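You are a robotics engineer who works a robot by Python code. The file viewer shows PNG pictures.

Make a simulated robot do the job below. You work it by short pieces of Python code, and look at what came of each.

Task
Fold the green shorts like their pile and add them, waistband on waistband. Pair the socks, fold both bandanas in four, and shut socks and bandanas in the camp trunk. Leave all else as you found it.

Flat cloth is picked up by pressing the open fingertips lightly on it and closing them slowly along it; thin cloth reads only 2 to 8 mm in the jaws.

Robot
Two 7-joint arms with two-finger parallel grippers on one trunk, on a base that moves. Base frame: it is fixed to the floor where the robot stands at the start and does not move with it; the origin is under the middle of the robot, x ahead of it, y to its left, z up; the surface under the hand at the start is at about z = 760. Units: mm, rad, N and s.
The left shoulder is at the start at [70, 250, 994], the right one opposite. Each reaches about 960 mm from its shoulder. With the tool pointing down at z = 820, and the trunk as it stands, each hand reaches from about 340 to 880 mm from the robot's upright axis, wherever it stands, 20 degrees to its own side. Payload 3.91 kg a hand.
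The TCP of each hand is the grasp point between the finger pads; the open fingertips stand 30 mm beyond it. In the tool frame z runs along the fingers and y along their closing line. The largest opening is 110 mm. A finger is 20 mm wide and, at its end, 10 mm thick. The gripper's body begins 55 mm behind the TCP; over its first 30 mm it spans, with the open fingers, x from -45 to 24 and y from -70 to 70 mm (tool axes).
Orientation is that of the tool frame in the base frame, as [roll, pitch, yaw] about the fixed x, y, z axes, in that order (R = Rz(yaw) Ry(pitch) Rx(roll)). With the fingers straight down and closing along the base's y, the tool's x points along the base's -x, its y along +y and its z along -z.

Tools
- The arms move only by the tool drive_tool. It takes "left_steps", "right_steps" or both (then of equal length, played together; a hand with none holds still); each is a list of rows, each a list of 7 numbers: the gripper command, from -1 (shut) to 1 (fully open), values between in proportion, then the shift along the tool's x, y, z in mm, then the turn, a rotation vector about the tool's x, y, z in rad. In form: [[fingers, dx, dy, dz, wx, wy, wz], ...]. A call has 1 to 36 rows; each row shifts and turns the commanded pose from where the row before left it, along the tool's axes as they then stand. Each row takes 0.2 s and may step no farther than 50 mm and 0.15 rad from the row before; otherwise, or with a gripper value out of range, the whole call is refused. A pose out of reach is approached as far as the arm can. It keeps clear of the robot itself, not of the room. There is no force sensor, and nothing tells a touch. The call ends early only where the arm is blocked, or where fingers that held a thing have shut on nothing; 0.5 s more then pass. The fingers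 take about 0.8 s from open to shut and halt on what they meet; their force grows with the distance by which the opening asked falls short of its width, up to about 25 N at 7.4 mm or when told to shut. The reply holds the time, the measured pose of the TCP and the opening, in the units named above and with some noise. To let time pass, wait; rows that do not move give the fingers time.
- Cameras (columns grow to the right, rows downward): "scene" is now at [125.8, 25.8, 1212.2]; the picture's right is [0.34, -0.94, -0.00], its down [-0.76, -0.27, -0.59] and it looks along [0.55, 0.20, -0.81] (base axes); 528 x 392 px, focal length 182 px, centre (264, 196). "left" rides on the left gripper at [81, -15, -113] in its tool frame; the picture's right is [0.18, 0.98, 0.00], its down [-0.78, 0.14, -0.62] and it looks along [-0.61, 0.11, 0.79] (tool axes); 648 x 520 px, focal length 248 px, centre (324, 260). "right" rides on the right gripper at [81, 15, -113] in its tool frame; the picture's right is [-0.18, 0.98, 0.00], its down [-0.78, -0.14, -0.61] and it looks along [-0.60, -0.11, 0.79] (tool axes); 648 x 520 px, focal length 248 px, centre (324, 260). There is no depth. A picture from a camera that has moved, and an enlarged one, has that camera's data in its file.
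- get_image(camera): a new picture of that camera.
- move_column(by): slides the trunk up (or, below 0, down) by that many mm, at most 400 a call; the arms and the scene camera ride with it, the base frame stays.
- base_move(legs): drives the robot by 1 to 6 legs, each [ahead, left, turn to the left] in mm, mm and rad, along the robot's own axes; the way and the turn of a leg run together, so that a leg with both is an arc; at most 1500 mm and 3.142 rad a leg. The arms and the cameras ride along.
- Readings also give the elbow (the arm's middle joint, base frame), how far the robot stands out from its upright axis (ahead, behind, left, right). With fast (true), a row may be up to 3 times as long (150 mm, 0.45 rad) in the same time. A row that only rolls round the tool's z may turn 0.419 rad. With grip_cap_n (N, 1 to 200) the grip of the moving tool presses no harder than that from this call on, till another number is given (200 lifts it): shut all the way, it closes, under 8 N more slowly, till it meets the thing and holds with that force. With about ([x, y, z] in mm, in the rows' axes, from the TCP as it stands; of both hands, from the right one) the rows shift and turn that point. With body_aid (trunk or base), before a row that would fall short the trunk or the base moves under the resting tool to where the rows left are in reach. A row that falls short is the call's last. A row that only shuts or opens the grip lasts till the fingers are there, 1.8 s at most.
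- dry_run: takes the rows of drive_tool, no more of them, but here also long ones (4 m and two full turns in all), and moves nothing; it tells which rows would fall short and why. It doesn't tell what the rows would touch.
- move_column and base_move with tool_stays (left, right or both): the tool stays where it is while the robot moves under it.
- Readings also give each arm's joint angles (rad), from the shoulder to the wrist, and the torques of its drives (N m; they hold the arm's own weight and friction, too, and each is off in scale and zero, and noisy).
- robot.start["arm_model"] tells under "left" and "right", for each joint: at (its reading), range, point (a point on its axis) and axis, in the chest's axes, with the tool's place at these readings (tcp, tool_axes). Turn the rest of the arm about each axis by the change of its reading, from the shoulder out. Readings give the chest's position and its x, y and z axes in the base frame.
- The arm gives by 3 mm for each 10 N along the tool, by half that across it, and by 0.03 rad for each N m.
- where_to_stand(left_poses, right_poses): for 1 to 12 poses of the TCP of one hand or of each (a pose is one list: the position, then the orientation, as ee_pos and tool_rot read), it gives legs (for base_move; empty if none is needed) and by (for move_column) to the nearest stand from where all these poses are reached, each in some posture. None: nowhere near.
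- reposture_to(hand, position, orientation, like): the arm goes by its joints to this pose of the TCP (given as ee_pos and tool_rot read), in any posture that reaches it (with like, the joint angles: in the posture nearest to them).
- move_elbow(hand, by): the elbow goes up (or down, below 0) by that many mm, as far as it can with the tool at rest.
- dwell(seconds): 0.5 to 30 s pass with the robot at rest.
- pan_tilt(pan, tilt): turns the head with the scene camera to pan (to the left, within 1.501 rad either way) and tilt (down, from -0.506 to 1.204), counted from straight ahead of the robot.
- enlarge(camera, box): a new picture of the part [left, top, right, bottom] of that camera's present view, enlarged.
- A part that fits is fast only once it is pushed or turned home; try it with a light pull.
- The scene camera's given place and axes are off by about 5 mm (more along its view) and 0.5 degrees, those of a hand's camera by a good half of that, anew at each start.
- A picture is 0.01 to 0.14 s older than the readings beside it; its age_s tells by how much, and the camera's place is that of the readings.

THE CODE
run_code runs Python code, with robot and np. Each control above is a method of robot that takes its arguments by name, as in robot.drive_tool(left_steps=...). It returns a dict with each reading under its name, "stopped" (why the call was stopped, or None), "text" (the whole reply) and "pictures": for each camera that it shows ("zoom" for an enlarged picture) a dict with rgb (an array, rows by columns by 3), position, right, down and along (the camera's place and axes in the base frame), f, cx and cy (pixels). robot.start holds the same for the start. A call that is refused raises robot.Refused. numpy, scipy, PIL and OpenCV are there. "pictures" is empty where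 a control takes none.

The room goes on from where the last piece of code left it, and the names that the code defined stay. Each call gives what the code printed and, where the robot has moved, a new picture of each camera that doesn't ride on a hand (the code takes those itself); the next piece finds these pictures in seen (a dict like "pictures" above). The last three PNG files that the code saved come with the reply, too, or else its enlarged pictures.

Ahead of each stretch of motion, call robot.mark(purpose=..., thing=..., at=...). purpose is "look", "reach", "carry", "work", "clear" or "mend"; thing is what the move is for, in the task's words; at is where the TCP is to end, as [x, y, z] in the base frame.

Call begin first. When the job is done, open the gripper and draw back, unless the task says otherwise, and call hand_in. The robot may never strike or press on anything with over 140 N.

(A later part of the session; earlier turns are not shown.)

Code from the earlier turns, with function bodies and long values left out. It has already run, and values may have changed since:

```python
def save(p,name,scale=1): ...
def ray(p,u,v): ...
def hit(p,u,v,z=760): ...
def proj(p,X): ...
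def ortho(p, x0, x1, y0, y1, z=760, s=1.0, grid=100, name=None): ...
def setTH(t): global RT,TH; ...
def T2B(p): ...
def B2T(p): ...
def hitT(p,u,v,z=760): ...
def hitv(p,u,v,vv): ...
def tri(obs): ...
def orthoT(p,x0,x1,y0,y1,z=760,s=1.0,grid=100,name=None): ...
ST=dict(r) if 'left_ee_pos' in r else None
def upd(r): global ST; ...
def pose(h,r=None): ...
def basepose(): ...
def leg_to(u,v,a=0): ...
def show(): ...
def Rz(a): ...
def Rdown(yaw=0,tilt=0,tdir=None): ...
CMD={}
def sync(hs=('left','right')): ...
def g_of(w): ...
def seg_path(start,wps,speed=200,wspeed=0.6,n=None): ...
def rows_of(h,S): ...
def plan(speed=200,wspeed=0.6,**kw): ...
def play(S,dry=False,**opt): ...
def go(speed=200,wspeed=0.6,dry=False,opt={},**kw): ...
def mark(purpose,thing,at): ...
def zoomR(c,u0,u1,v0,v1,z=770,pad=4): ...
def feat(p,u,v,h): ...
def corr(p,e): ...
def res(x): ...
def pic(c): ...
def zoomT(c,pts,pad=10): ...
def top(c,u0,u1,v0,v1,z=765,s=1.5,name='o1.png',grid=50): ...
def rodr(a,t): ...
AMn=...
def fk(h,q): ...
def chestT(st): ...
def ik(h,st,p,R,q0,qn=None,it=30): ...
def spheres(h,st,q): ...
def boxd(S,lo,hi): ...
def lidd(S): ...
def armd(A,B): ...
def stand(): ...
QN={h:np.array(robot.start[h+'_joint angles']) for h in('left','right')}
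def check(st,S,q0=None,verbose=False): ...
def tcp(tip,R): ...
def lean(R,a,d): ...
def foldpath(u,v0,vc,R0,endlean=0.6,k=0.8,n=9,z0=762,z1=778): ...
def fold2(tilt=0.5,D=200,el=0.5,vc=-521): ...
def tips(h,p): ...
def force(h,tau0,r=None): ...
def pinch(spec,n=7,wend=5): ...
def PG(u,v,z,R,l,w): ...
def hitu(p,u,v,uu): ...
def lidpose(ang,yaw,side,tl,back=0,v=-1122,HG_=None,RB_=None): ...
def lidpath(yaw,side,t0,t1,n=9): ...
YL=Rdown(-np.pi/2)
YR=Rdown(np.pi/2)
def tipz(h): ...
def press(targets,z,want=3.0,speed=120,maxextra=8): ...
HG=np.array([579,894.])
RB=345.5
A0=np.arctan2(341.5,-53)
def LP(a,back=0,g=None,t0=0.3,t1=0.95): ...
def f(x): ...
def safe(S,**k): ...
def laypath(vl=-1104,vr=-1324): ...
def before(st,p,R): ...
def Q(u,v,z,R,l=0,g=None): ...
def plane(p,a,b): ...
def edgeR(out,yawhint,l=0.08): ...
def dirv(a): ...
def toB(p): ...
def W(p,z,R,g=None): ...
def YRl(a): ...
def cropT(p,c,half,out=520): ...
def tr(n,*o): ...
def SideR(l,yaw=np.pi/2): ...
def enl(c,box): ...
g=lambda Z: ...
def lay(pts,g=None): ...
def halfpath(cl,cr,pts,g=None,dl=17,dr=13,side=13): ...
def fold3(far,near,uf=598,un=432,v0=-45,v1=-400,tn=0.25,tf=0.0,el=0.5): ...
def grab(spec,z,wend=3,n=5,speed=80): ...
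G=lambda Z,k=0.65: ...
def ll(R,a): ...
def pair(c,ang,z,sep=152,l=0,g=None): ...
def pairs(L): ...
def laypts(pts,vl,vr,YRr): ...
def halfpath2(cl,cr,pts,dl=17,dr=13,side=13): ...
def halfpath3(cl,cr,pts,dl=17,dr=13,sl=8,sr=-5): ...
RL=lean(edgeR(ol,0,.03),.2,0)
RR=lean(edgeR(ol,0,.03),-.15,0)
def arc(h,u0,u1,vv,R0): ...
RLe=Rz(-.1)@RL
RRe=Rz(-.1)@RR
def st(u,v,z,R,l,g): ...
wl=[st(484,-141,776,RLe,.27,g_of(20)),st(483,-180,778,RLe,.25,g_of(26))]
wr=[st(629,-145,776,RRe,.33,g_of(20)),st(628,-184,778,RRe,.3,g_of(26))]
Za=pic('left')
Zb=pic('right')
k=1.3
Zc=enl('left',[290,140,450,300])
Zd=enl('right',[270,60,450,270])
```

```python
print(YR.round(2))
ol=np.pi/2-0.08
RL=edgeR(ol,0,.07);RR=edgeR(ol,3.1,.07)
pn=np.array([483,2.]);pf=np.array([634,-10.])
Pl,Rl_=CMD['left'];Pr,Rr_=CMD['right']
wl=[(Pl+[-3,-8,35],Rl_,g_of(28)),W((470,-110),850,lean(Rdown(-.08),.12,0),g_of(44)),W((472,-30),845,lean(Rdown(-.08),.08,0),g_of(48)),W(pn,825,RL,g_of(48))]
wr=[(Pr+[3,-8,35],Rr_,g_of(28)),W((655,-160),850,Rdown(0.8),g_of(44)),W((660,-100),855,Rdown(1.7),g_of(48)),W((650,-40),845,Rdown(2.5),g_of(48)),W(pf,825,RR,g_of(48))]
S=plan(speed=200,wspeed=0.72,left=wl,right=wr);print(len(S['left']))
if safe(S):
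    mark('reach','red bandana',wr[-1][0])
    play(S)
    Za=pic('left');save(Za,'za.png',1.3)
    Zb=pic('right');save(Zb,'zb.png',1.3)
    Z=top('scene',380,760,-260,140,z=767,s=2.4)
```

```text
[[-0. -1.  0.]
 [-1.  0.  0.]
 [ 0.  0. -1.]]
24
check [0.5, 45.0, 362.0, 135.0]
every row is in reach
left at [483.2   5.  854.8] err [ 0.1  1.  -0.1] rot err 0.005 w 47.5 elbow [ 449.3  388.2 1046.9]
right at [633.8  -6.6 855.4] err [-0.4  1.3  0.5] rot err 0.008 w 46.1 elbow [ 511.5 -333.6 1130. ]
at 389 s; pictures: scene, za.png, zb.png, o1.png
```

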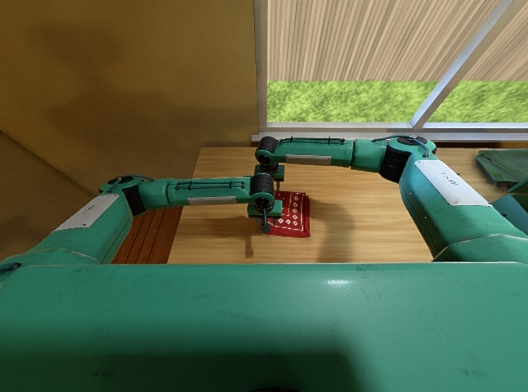

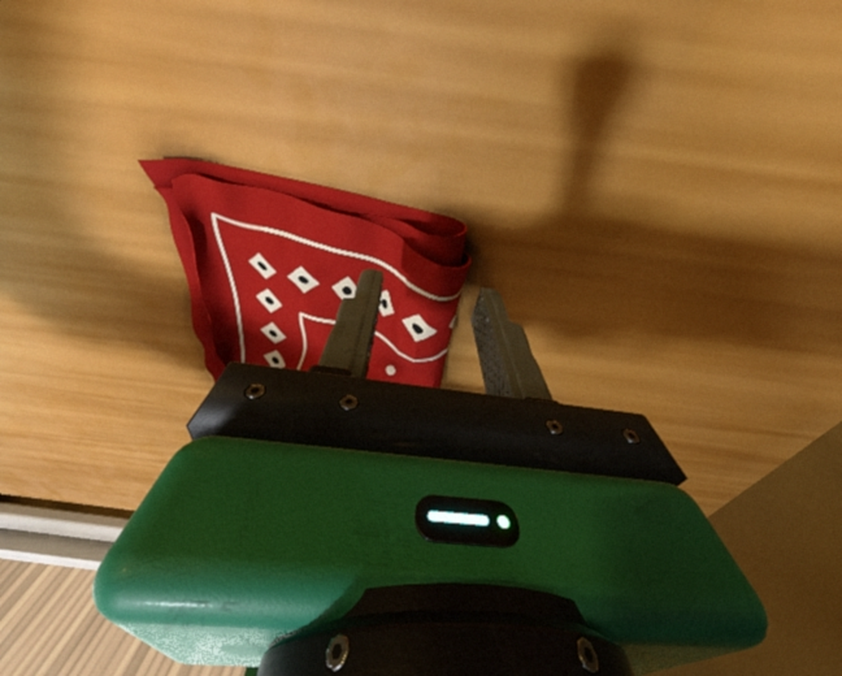

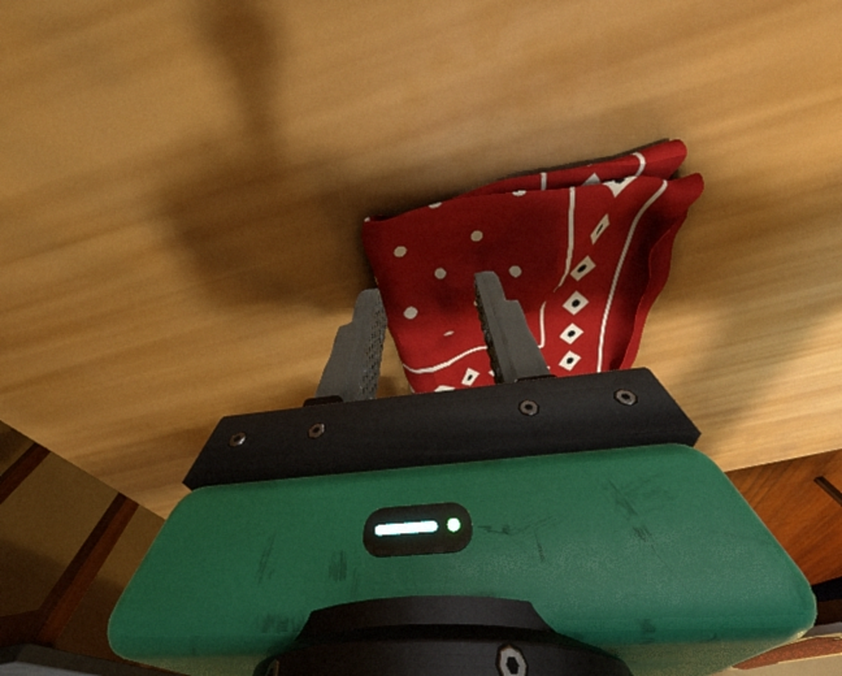

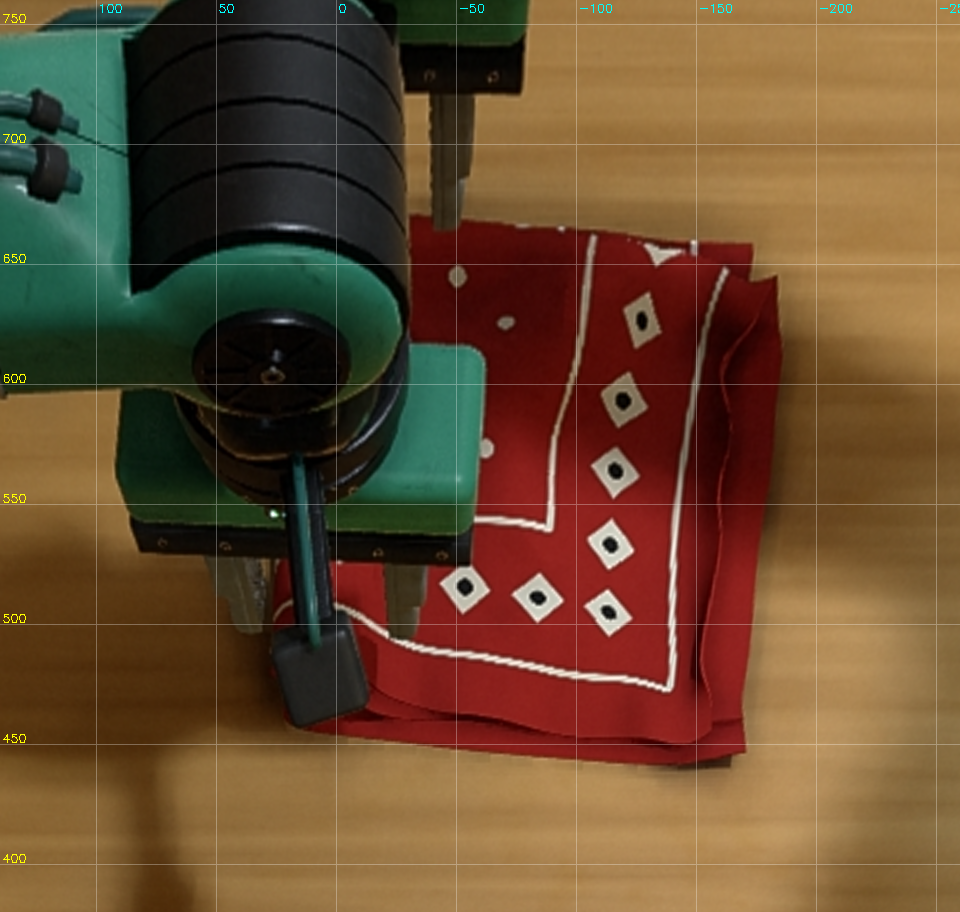

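```python
k=1.3
for z in(770,778):
    print(z,'L',hitT(Za,467/k,228/k,z),hitT(Za,471/k,260/k,z),hitT(Za,457/k,320/k,z),hitT(Za,441/k,386/k,z))
    print(z,'R',hitT(Zb,363/k,220/k,z),hitT(Zb,366/k,250/k,z),hitT(Zb,383/k,300/k,z),hitT(Zb,412/k,388/k,z))
```

```text
770 L [463.8  22.5 770. ] [483.6  28.8 770. ] [530.4  27.6 770. ] [599.   25.4 770. ]
770 R [665.5  22.3 770. ] [647.5  27.1 770. ] [610.1  28.4 770. ] [520.   32.3 770. ]
778 L [461.3  21.7 778. ] [480.3  27.7 778. ] [525.2  26.6 778. ] [591.1  24.4 778. ]
778 R [667.6  20.8 778. ] [650.3  25.4 778. ] [614.4  26.7 778. ] [527.9  30.4 778. ]
at 389 s; pictures: none, as the robot has not moved
```

```python
ol=np.pi/2
RL=edgeR(ol,0,.07);RR=edgeR(ol,3.1,.07)
pn=np.array([491,9.]);pf=np.array([642,8.])
mark('reach','red bandana',[pf[0],pf[1],790])
ok=grab({'left':(pn,RL,ol),'right':(pf,RR,ol)},{'left':761.5,'right':759},wend=6,n=6)
print(ok)
Za=enl('left',[230,130,420,290]);save(Za,'za.png',1.5)
Zb=enl('right',[230,130,420,290]);save(Zb,'zb.png',1.5)
```

```text
left at [491.1  12.3 793.7] err [0.1 1.2 2.3] rot err 0.005 w 47.5 elbow [ 429.5  390.4 1021. ]
right at [641.8  11.  792.4] err [-0.2  0.9  3.5] rot err 0.003 w 47.5 elbow [ 505.4 -302.3 1097. ]
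{'left': array([491.2,  10.2, 763.8]), 'right': array([641.9,   8.9, 762.5])}
left at [491.6  -8.3 794.5] err [0.6 1.6 3.8] rot err 0.005 w 13.4 elbow [ 438.   370.1 1020. ]
right at [641.8  -7.2 794.3] err [-0.2  3.7  4.9] rot err 0.003 w 6.7 elbow [ 504.8 -320.3 1102.9]
True
at 392 s; pictures: scene, za.png, zb.png
```

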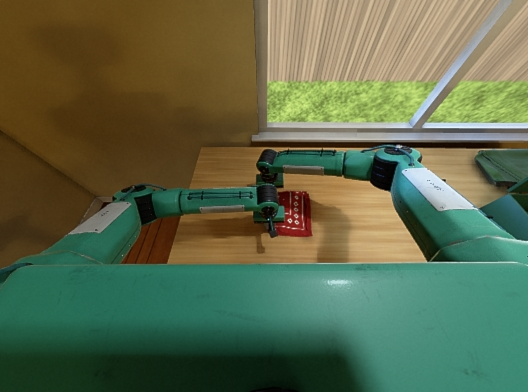

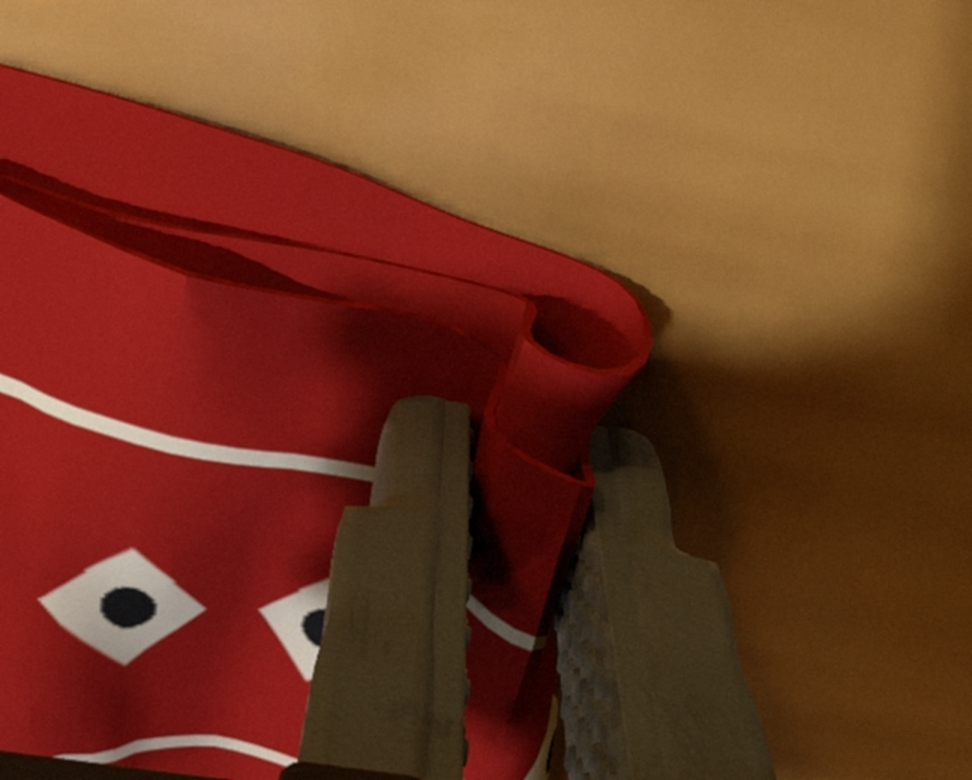

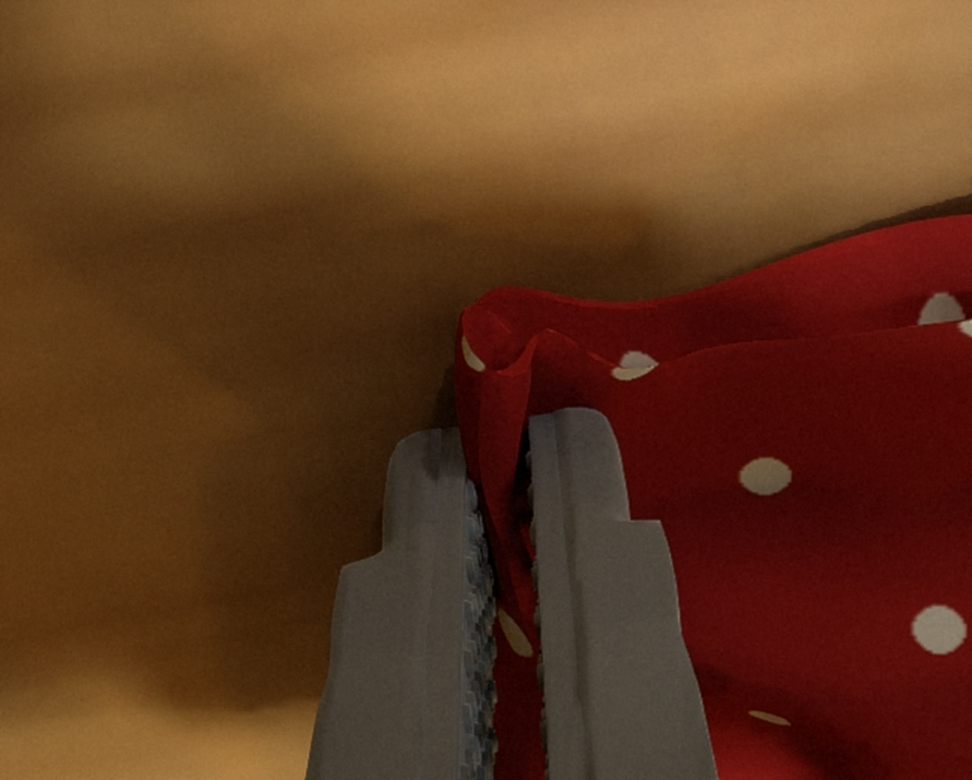

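```python
c0=np.array([566.5,-11])
sep=151
L=pairs([((566.5,-12),np.pi/2,765,sep,-.06,-1)])
mark('carry','red bandana',[566,-110,1015])
go(speed=15,**L)
print(ST['left_gripper_width'],ST['right_gripper_width'])
L=pairs([((566.5,-22),np.pi/2,795,sep,-.04,-1),((566.5,-60),np.pi/2,875,sep,0,-1),((566.5,-110),np.pi/2,985,sep,0,-1)])
S=plan(speed=150,**L)
if safe(S): play(S)
Za=pic('left');save(Za,'za.png',1.3)
Zb=pic('right');save(Zb,'zb.png',1.3)
```

```text
left at [491.5  -9.1 795.1] err [0.5 1.1 0.2] rot err 0.006 w 12.7 elbow [ 438.6  368.8 1020. ]
right at [642.   -8.4 797.2] err [-0.   1.8  2.3] rot err 0.001 w 5.3 elbow [ 504.7 -323.6 1104. ]
12.7 5.3
check [0.3, 33.0, 403.0, 174.0]
every row is in reach
left at [ 490.6 -108.9 1014.1] err [-0.4  1.1 -0.9] rot err 0.005 w 12.5 elbow [ 519.1  257.6 1148.9]
right at [ 641.6 -108.4 1015.4] err [-0.4  1.6  0.4] rot err 0.003 w 3.6 elbow [ 485.8 -446.  1215.9]
at 397 s; pictures: scene, za.png, zb.png
```

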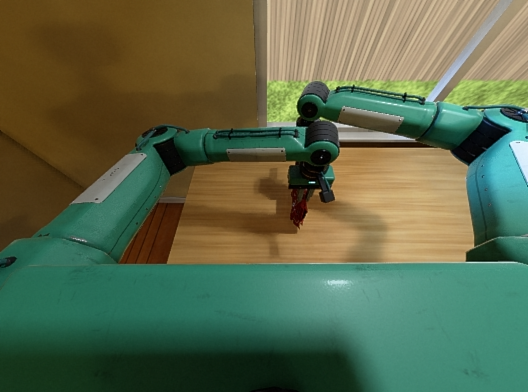

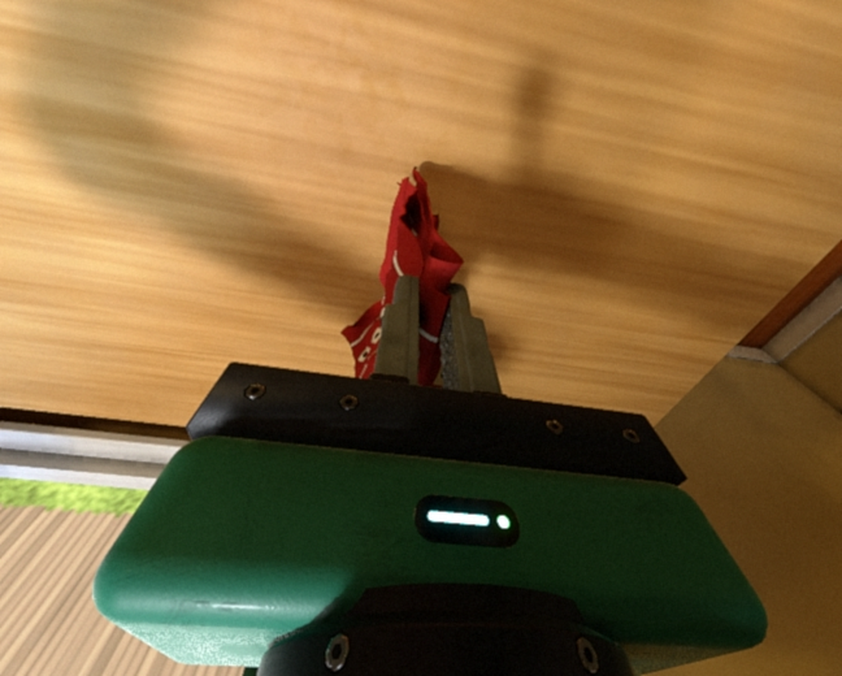

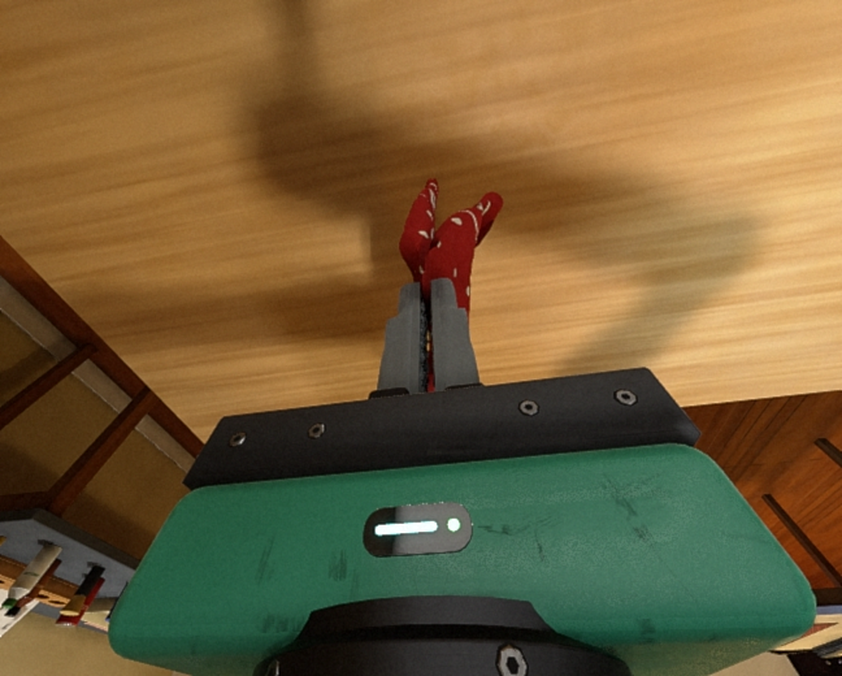

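```python
stT=(-60,-890,0)
pe,Re=before(stT,[350,-1150,0],np.eye(3));ae=np.arctan2(Re[1,0],Re[0,0]);print(pe,ae)
c=np.array([566.5,-110]);ce=pe[:2]
L=pairs([(tuple(c+(ce-c)*f),np.pi/2+(ae-np.pi/2)*f,985+120*min(1,f*1.15),sep,0,-1) for f in np.linspace(0,1,7)[1:]])
S=plan(speed=200,wspeed=0.6,**L);print(len(S['left']))
if safe(S):
    mark('carry','red bandana',[350,-1150,1135])
    play(S)
    Zs=enl('scene',[290,130,450,270]);save(Zs,'zs.png',1.5)
```

```text
[ 478.4 -252.2    0. ] 0.015000000000000013
14
check [0.5, 36.0, 342.0, 158.0]
every row is in reach
left at [ 477.8 -175.5 1133.6] err [ 0.6  1.2 -1.4] rot err 0.002 w 4.8 elbow [ 527.2  189.3 1268.1]
right at [ 478.7 -325.2 1135. ] err [-0.8  2.6 -0. ] rot err 0.001 w 3.4 elbow [ 271.5 -626.2 1262.9]
at 403 s; pictures: scene, zs.png
```

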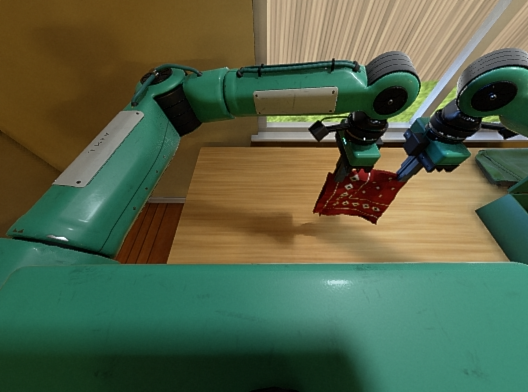

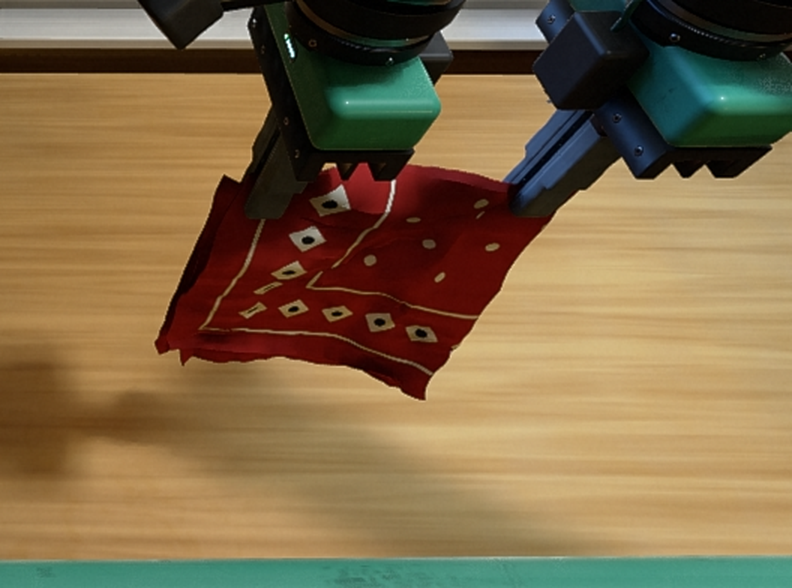

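```python
mark('carry','red bandana',[350,-1150,1135])
upd(robot.base_move(legs=[leg_to(*stT)]));sync();show()
Z=top('scene',230,680,-1400,-850,z=770,s=1.8)
sc=pic('scene');save(sc,'s.png',2)
```

```text
left [  371.4 -1072.6  1134.4] z [-0.0, -0.0, -1.0] y [1.0, 0.03, -0.0] w 4.8 elbow [ 416.6 -708.5 1268. ] q [1.606, -0.122, -1.407, 1.66, 1.616, -1.726, 0.218]
right [  374.3 -1222.7  1135.6] z [0.0, 0.0, -1.0] y [-1.0, -0.03, -0.0] w 3.4 elbow [  172.1 -1527.1  1263.3] q [1.644, 1.299, -1.4, 2.304, 1.744, -1.737, -0.552]
base [-43.061, -905.8, 0.031] chest z 1250.1 t 407.8 stopped None
at 409 s; pictures: scene, o1.png, s.png
```

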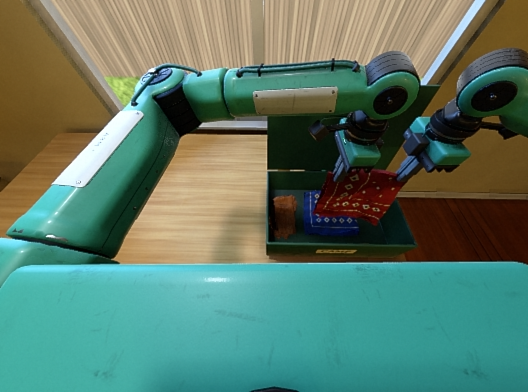

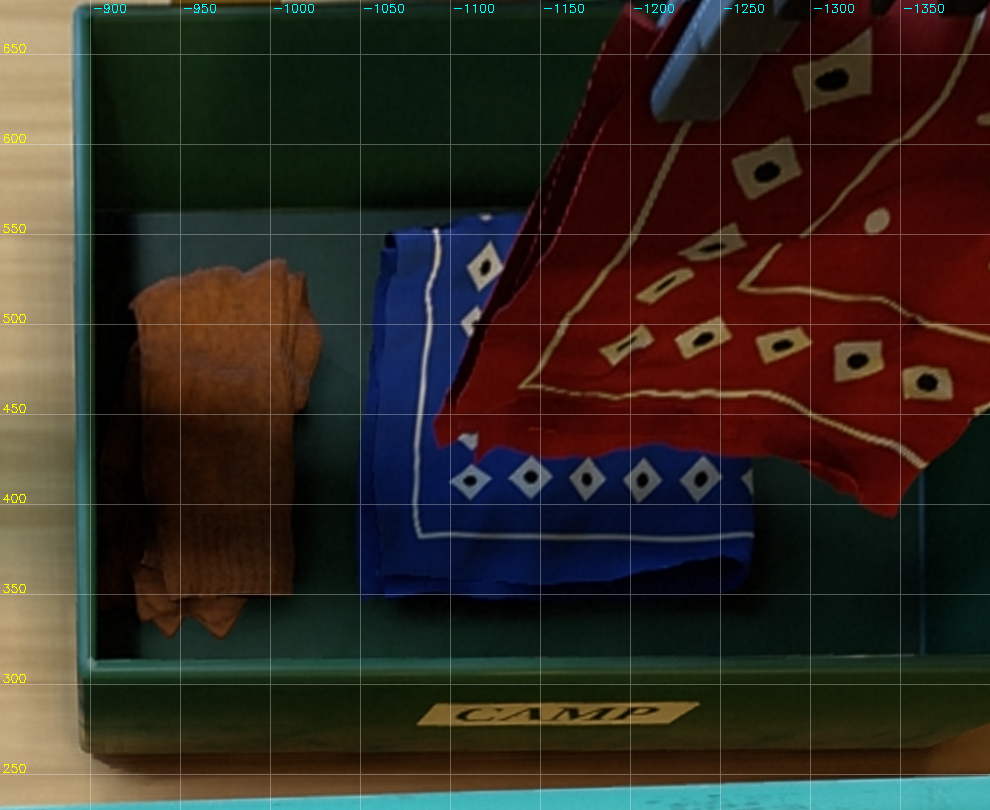

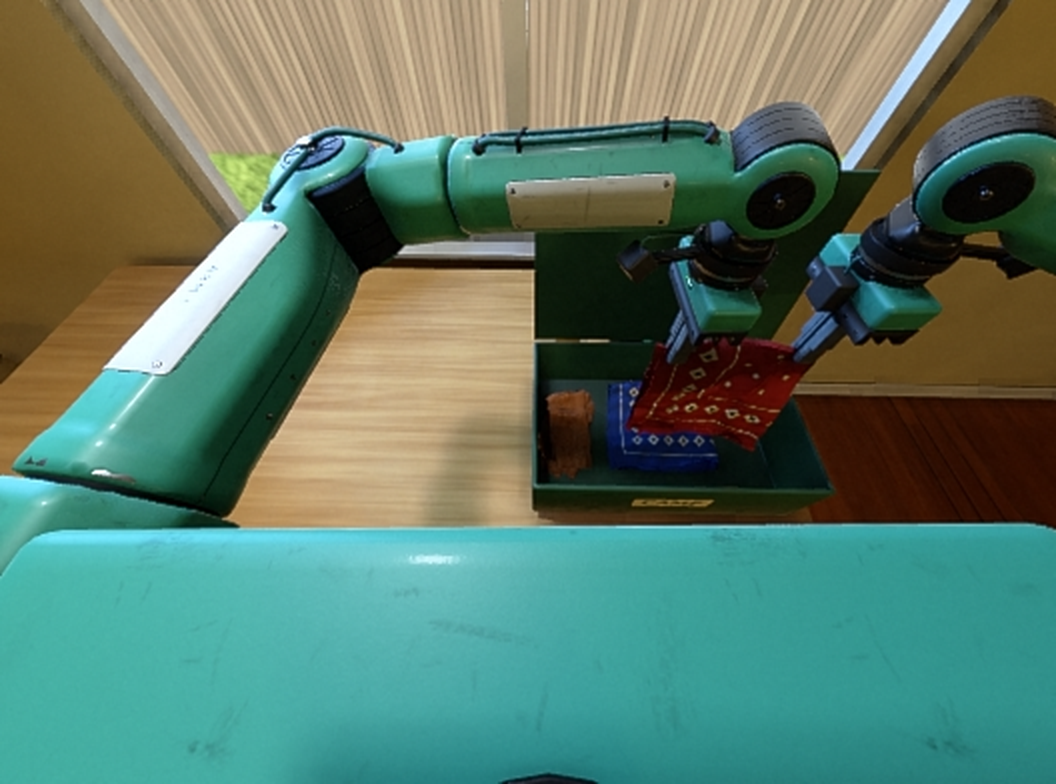

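```python
vc=-1162
L=pairs([((365,vc),0,1060,sep,0,-1),((350,vc),0,995,sep,0,-1),((342,vc),0,955,sep,0,-1),((374,vc),0,915,sep,0,-1),((446,vc),0,848,sep,.07,-1),((497,vc),0,796,sep,.2,-1)])
S=plan(speed=150,**L)
if safe(S):
    mark('carry','red bandana',[491,vc,825])
    play(S)
    Z=top('scene',230,680,-1400,-850,z=775,s=1.8)
    Za=pic('left');save(Za,'za.png',1.3)
    Zb=pic('right');save(Zb,'zb.png',1.3)
```

```text
check [0.4, 46.0, 12.0, 156.0]
every row is in reach
left at [  491.6 -1088.1   825.3] err [ 0.6 -1.6 -0.1] rot err 0.006 w 4.8 elbow [ 390.3 -737.9 1124.9]
right at [  490.5 -1238.4   824.9] err [-0.6 -0.9 -0.5] rot err 0.005 w 3.4 elbow [  227.2 -1492.3  1165. ]
at 412 s; pictures: scene, o1.png, za.png, zb.png
```

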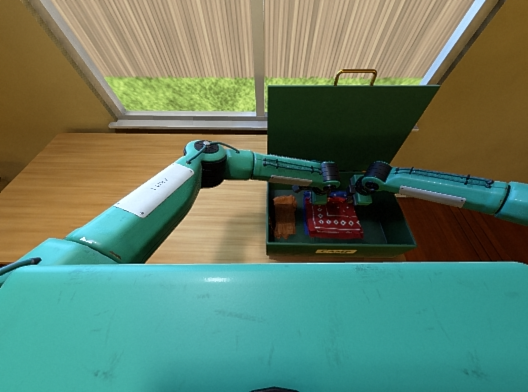

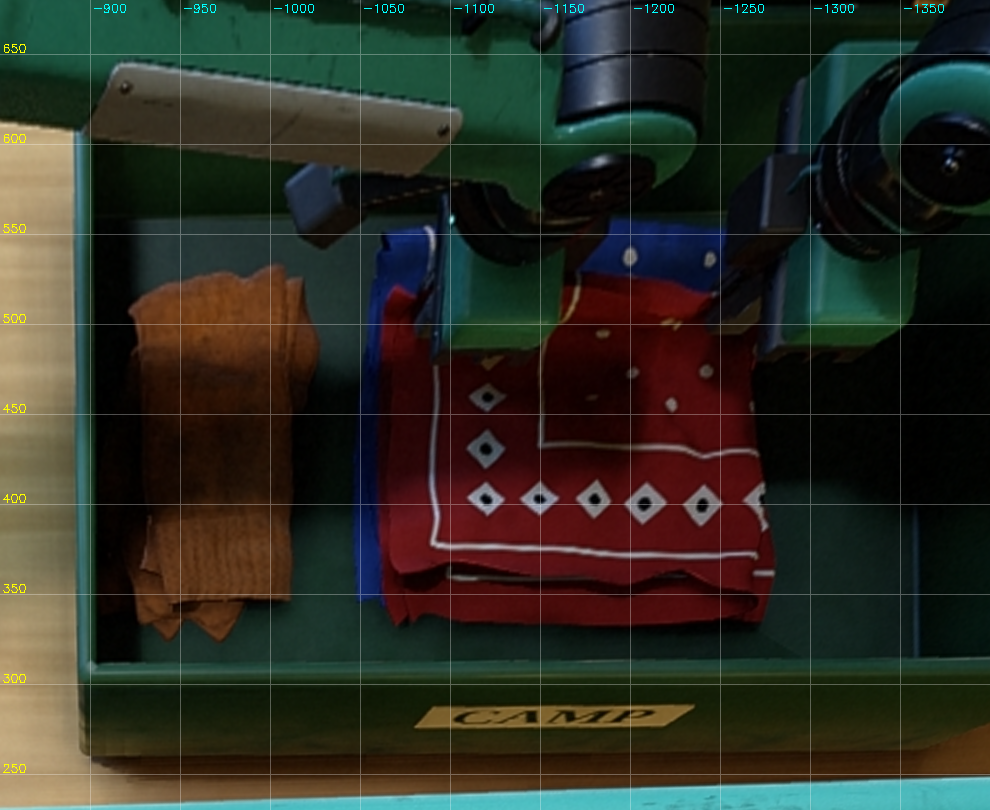

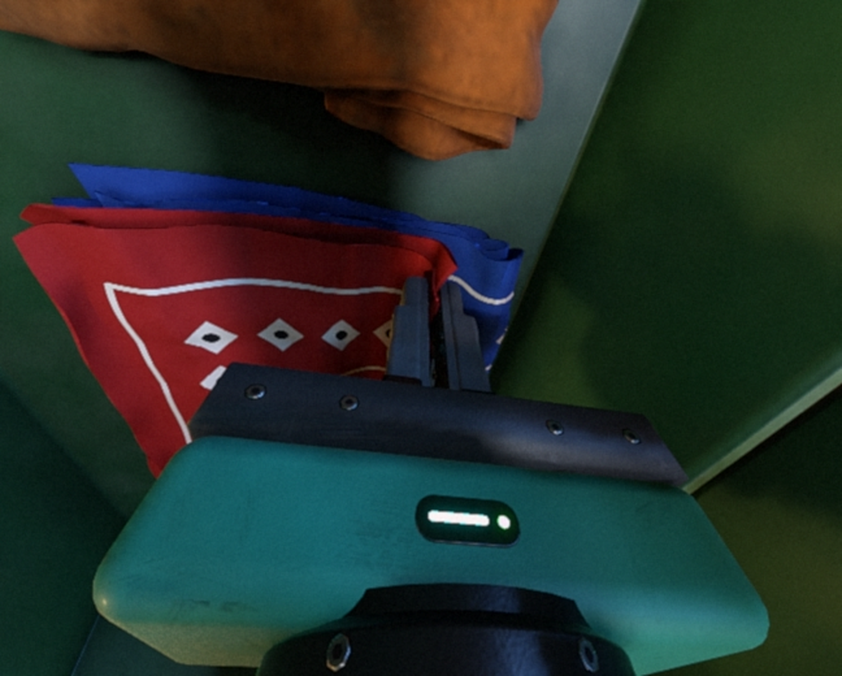

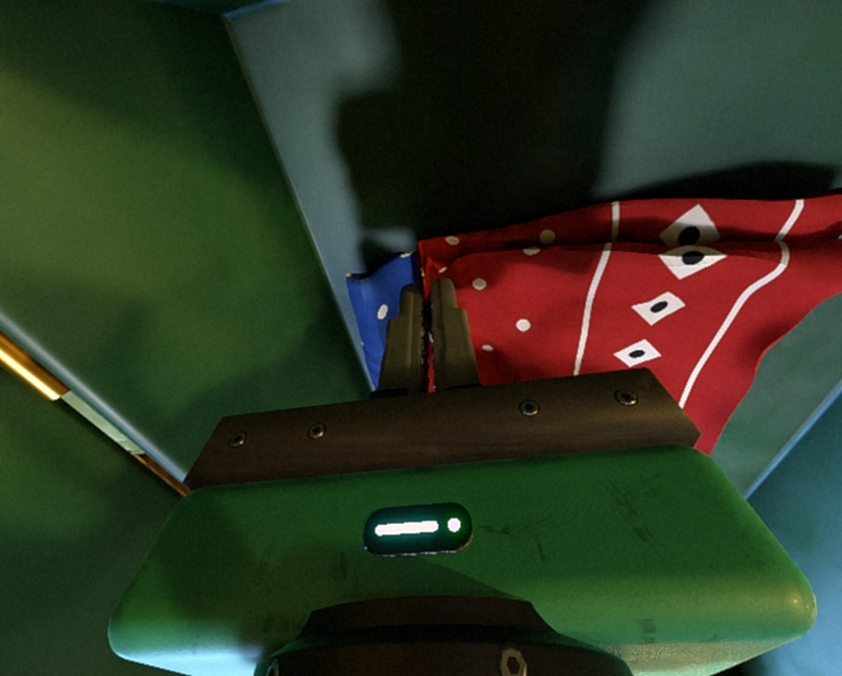

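```python
L=pairs([((503,vc),0,792,sep,.25,g_of(22)),((525,vc),0,796,sep,.38,g_of(27))])
S=plan(speed=40,wspeed=.25,**L)
mark('clear','red bandana',[515,vc,825])
if safe(S):
    play(S)
    Za=pic('left');save(Za,'za.png',1.3)
    Zb=pic('right');save(Zb,'zb.png',1.3)
    Zs=enl('scene',[290,180,380,250]);save(Zs,'zs.png',2)
```

```text
check [0.4, 47.0, 6.0, 248.0]
every row is in reach
left at [  514.  -1087.6   823.8] err [ 0.2 -1.1 -0.1] rot err 0.001 w 25.9 elbow [ 391.9 -741.8 1133.1]
right at [  513.8 -1238.5   823.1] err [-0.1 -1.  -0.8] rot err 0.004 w 26.4 elbow [  225.  -1492.7  1162.1]
at 414 s; pictures: scene, za.png, zb.png, zs.png
```

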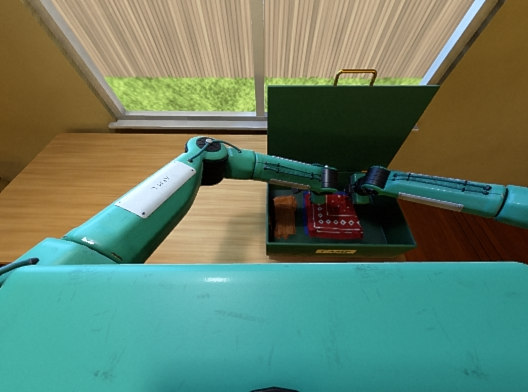

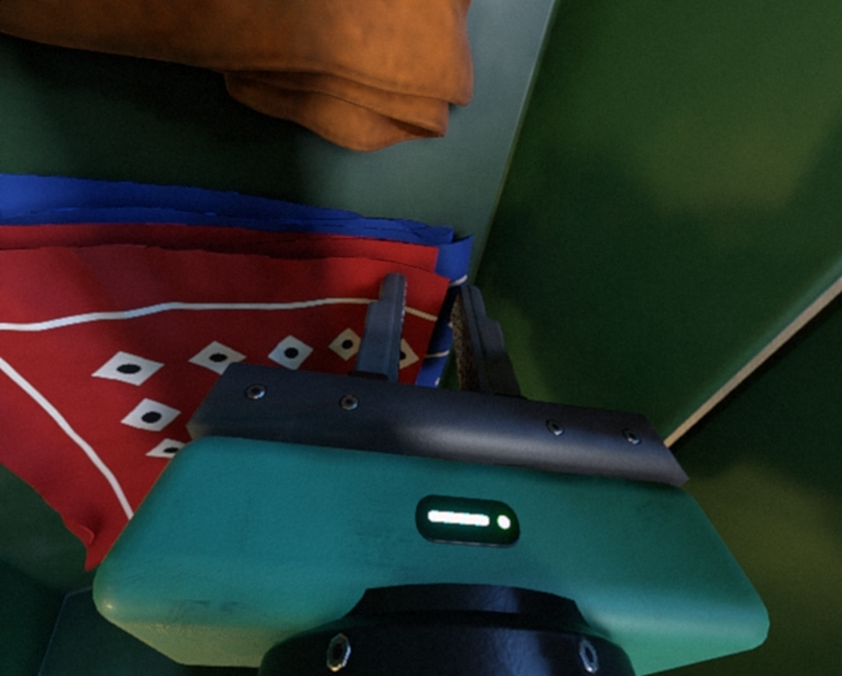

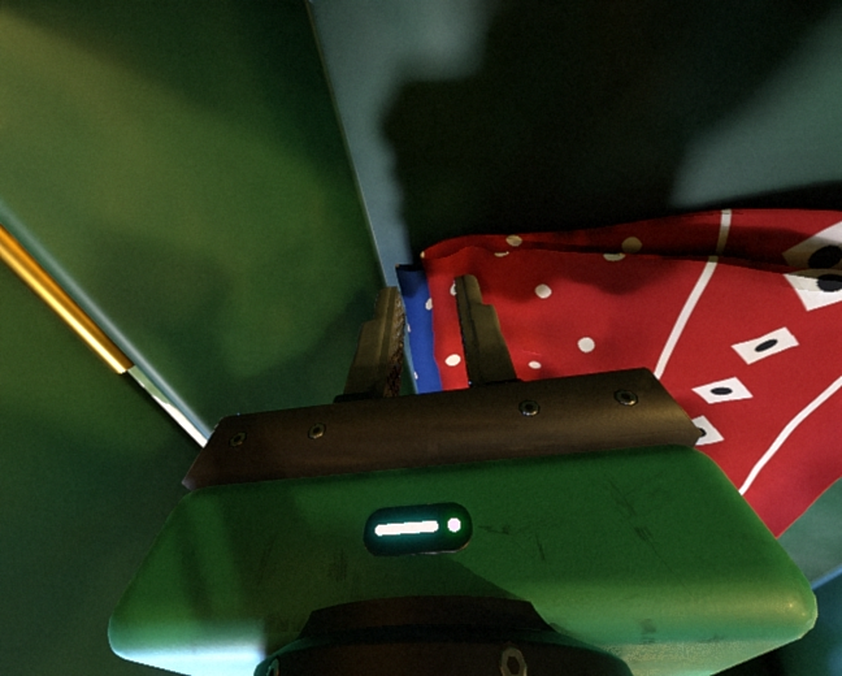

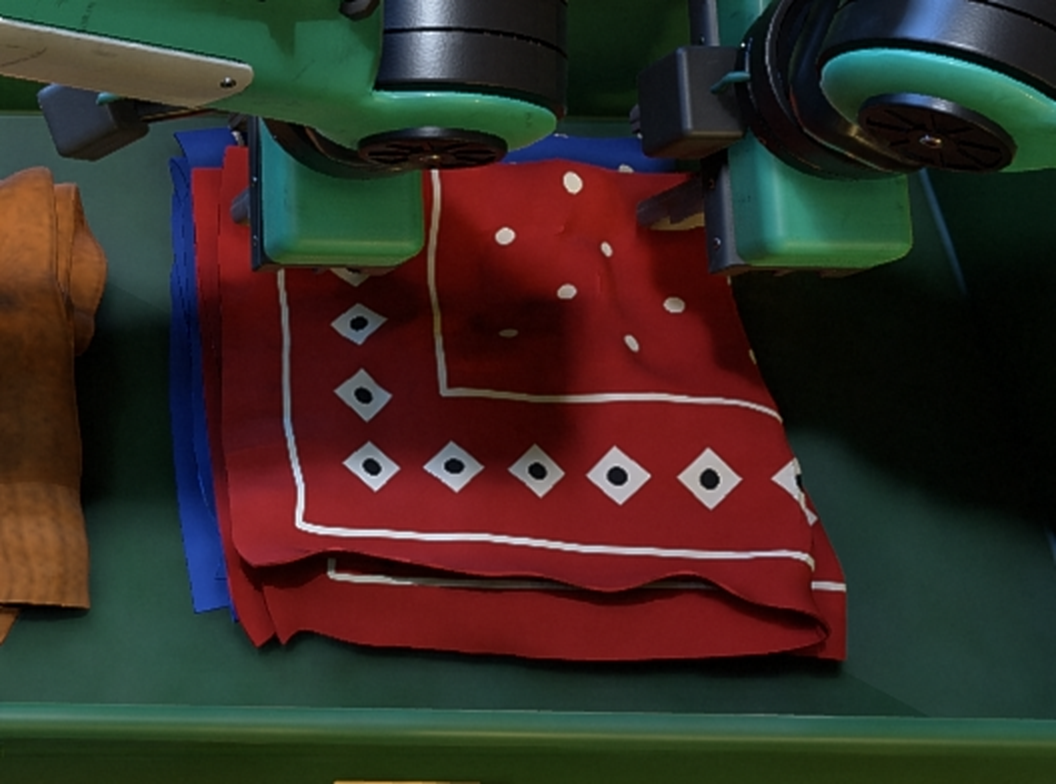

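```python
print(A0,HG,RB,QN)
for a in (A0,1.2,0.6,0.03):
    P,R,_=LP(a);print(a,P,R[:,2],R[:,1],R[:,0])
```

```text
1.7247656412236616 [579. 894.] 345.5 {'left': array([ 1.9,  0.8, -1.6,  1.7,  1.8, -1.7,  0.8]), 'right': array([ 1.7,  0.7, -1.5,  1.9,  1.7, -1.7,  1.1])}
1.7247656412236616 [  628.1 -1131.   1247.8] [ 0.3  0.  -1. ] [-1.   0.  -0.3] [-0. -1. -0.]
1.2 [  447.6 -1131.   1227.4] [ 0.5  0.  -0.9] [-0.9  0.  -0.5] [-0. -1. -0.]
0.6 [  285.2 -1131.   1098.8] [ 0.7  0.  -0.7] [-0.7  0.  -0.7] [-0. -1. -0.]
0.03 [  223.2 -1131.    912. ] [ 0.8  0.  -0.6] [-0.6  0.  -0.8] [-0. -1. -0.]
at 414 s; pictures: none, as the robot has not moved
```

```python
def lidchk(stt,h,t1,yaw=np.pi/2):
    path=[lidpose(a,yaw,0,0.3+(t1-0.3)*(A0-a)/A0,0,v=-1131) for a in np.linspace(A0,0.03,18)]
    q=np.array(QN[h]);q[6]=ST[h+'_joint angles'][6];E=[];DC=[];Qs=[]
    for i,(P,R) in enumerate(path):
        q,e=ik(h,stt,P,R,q,QN[h],it=80 if i==0 else 25);E.append(e);Qs.append(q.copy())
        sp=spheres(h,stt,q);c,C=chestT(stt);Qq=sp[7:].copy();Qq[:,:3]=(Qq[:,:3]-c)@C;DC.append(boxd(Qq,[-130,-175,-600],[140,175,110]))
    m=AMn[h]['rng'];Qs=np.array(Qs)
    return round(max(E),1),round(min(DC)),np.minimum(Qs-m[:,0],m[:,1]-Qs).min(0).round(2)
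s0=stand()
for stt in [s0,(s0[0],s0[1],s0[2],1141),(-80,-570,0,1141),(-80,-570,0,1250),(-60,-680,0,1250),(-60,-750,0,1250),(-150,-906,0,1250)]:
    for t1 in(0.5,0.95):
        print(np.round(stt,0),t1,'R',lidchk(stt,'right',t1))
for t1 in(0.3,0.6,0.95): print('L',t1,lidchk(s0,'left',t1,-np.pi/2))
```

```text
[ -43. -906.    0. 1251.] 0.5 R (np.float64(218.5), 71, array([1.1, 1.1, 0.2, 0. , 1.3, 0.3, 2.3]))
[ -43. -906.    0. 1251.] 0.95 R (np.float64(324.5), 13, array([1.1, 0.9, 0. , 0. , 1.3, 0.1, 2.3]))
[ -43. -906.    0. 1141.] 0.5 R (np.float64(278.0), 122, array([1. , 1. , 0.7, 0. , 1.1, 0.1, 2.2]))
[ -43. -906.    0. 1141.] 0.95 R (np.float64(446.6), 124, array([1. , 0. , 0. , 0. , 1.2, 0.2, 2.2]))
[ -80 -570    0 1141] 0.5 R (np.float64(0.5), 338, array([0.9, 0.4, 0.8, 0.2, 1.2, 0.2, 1.4]))
[ -80 -570    0 1141] 0.95 R (np.float64(0.5), 314, array([1. , 0.2, 0.7, 0.1, 1.3, 0.2, 1.4]))
[ -80 -570    0 1250] 0.5 R (np.float64(0.5), 341, array([1.1, 0.5, 0.7, 0.2, 1.3, 0.4, 1.5]))
[ -80 -570    0 1250] 0.95 R (np.float64(0.5), 334, array([1.1, 0.3, 0.2, 0.2, 1.3, 0.4, 1.5]))
[ -60 -680    0 1250] 0.5 R (np.float64(44.3), 229, array([1.1, 0.5, 0.7, 0. , 1.3, 0.4, 1.8]))
[ -60 -680    0 1250] 0.95 R (np.float64(81.4), 224, array([1.1, 0.3, 0.1, 0. , 1.3, 0.4, 1.8]))
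[ -60 -750    0 1250] 0.5 R (np.float64(122.3), 198, array([1.1, 0.6, 0.6, 0. , 1.3, 0.4, 2. ]))
[ -60 -750    0 1250] 0.95 R (np.float64(181.7), 170, array([1.1, 0.4, 0.3, 0. , 1.3, 0.4, 2. ]))
[-150 -906    0 1250] 0.5 R (np.float64(52.7), 111, array([1.1, 0.9, 0.4, 0. , 1.3, 0.4, 2. ]))
[-150 -906    0 1250] 0.95 R (np.float64(109.3), 50, array([1.1, 0.9, 0. , 0. , 1.4, 0.3, 2. ]))
L 0.3 (np.float64(52.0), 46, array([1. , 0. , 0.7, 0.6, 1.2, 0.4, 2.4]))
L 0.6 (np.float64(58.3), 8, array([1. , 0. , 0.7, 0.6, 1.2, 0.1, 2.3]))
L 0.95 (np.float64(92.9), -22, array([0.9, 0. , 0.5, 0.6, 1.2, 0. , 2.3]))
at 414 s; pictures: none, as the robot has not moved
```

```python
stL=(-80,-570,0)
Rh=LP(A0)[1]
pR,RRb=before(stL,[470,-1131,1285],Rh);print(pR)
a,b=pair((506,vc),0,865,sep,.3,g_of(30))
wl=[a,W((445,-1060),965,lean(YL,.15,0),g_of(40)),W((420,-930),1005,YL,g_of(55)),W((410,-760),1010,YL,g_of(70))]
wr=[b,W((445,-1255),965,lean(YR,.2,0),g_of(38)),W((450,-1340),1120,lean(YR,.25,0),g_of(45)),(pR,RRb,g_of(45))]
S=plan(speed=230,left=wl,right=wr);print(len(S['left']))
if safe(S):
    mark('clear','red bandana',wl[-1][0])
    S1={h:s[:7] for h,s in S.items()};print([s[-1][0] for s in S1.values()])
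    play(S)
    Z=top('scene',230,680,-1400,-850,z=780,s=1.8)
    Zs=enl('scene',[262,180,380,255]);save(Zs,'zs.png',2)
    Zb=pic('right');save(Zb,'zb.png',1.3)
```

```text
[  524.1 -1449.5  1285. ]
14
check [0.5, 47.0, 11.0, 231.0]
every row is in reach
[array([  429.3, -1016.3,  1018.2]), array([  440. , -1291.7,  1075. ])]
left at [ 410.3 -760.6 1039.5] err [ 0.3 -0.6 -0.5] rot err 0.007 w 68.9 elbow [ 328.2 -396.2 1233.9]
right at [  523.9 -1450.6  1283.8] err [-0.1 -1.1 -1.2] rot err 0.005 w 45.4 elbow [  155.2 -1532.1  1279.1]
at 417 s; pictures: scene, o1.png, zs.png, zb.png
```

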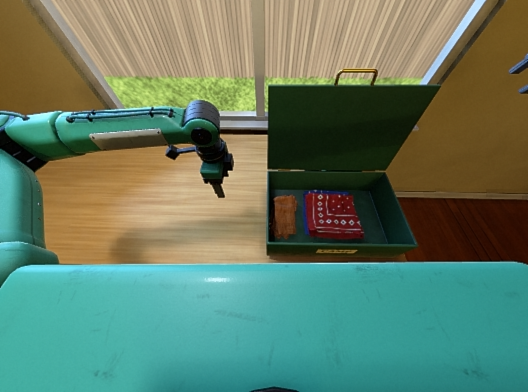

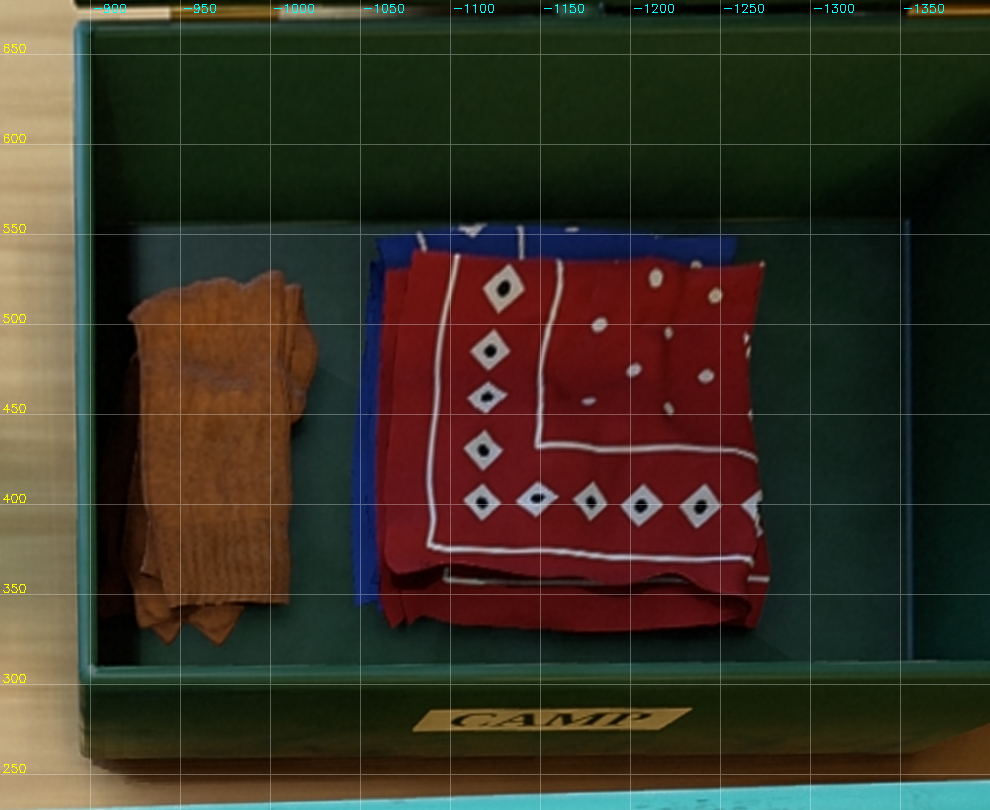

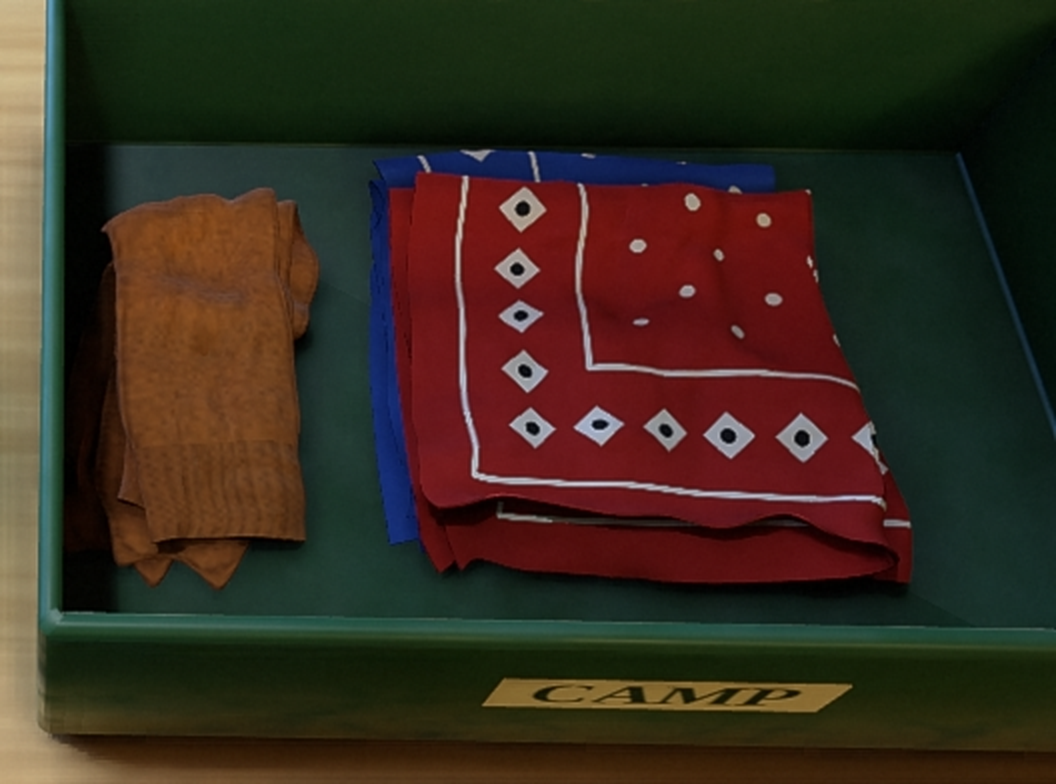

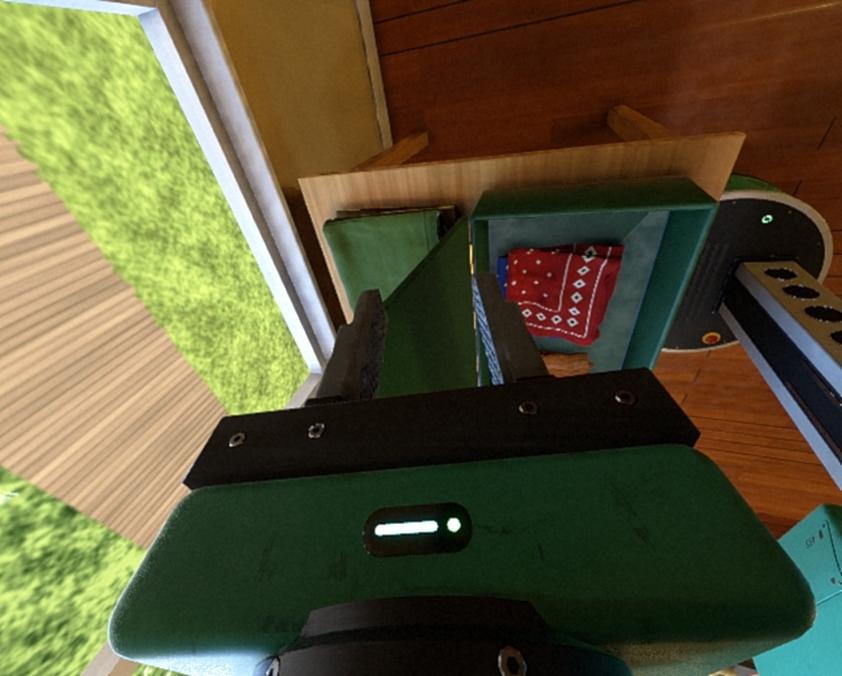

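```python
Zr=enl('right',[375,175,495,285]);save(Zr,'zr.png',1.6)
Zp=enl('right',[235,145,365,255]);save(Zp,'zp.png',1.6)
Zs2=enl('scene',[298,215,372,248]);save(Zs2,'zs2.png',2)
```

```text
at 417 s; pictures: zr.png, zp.png, zs2.png
```

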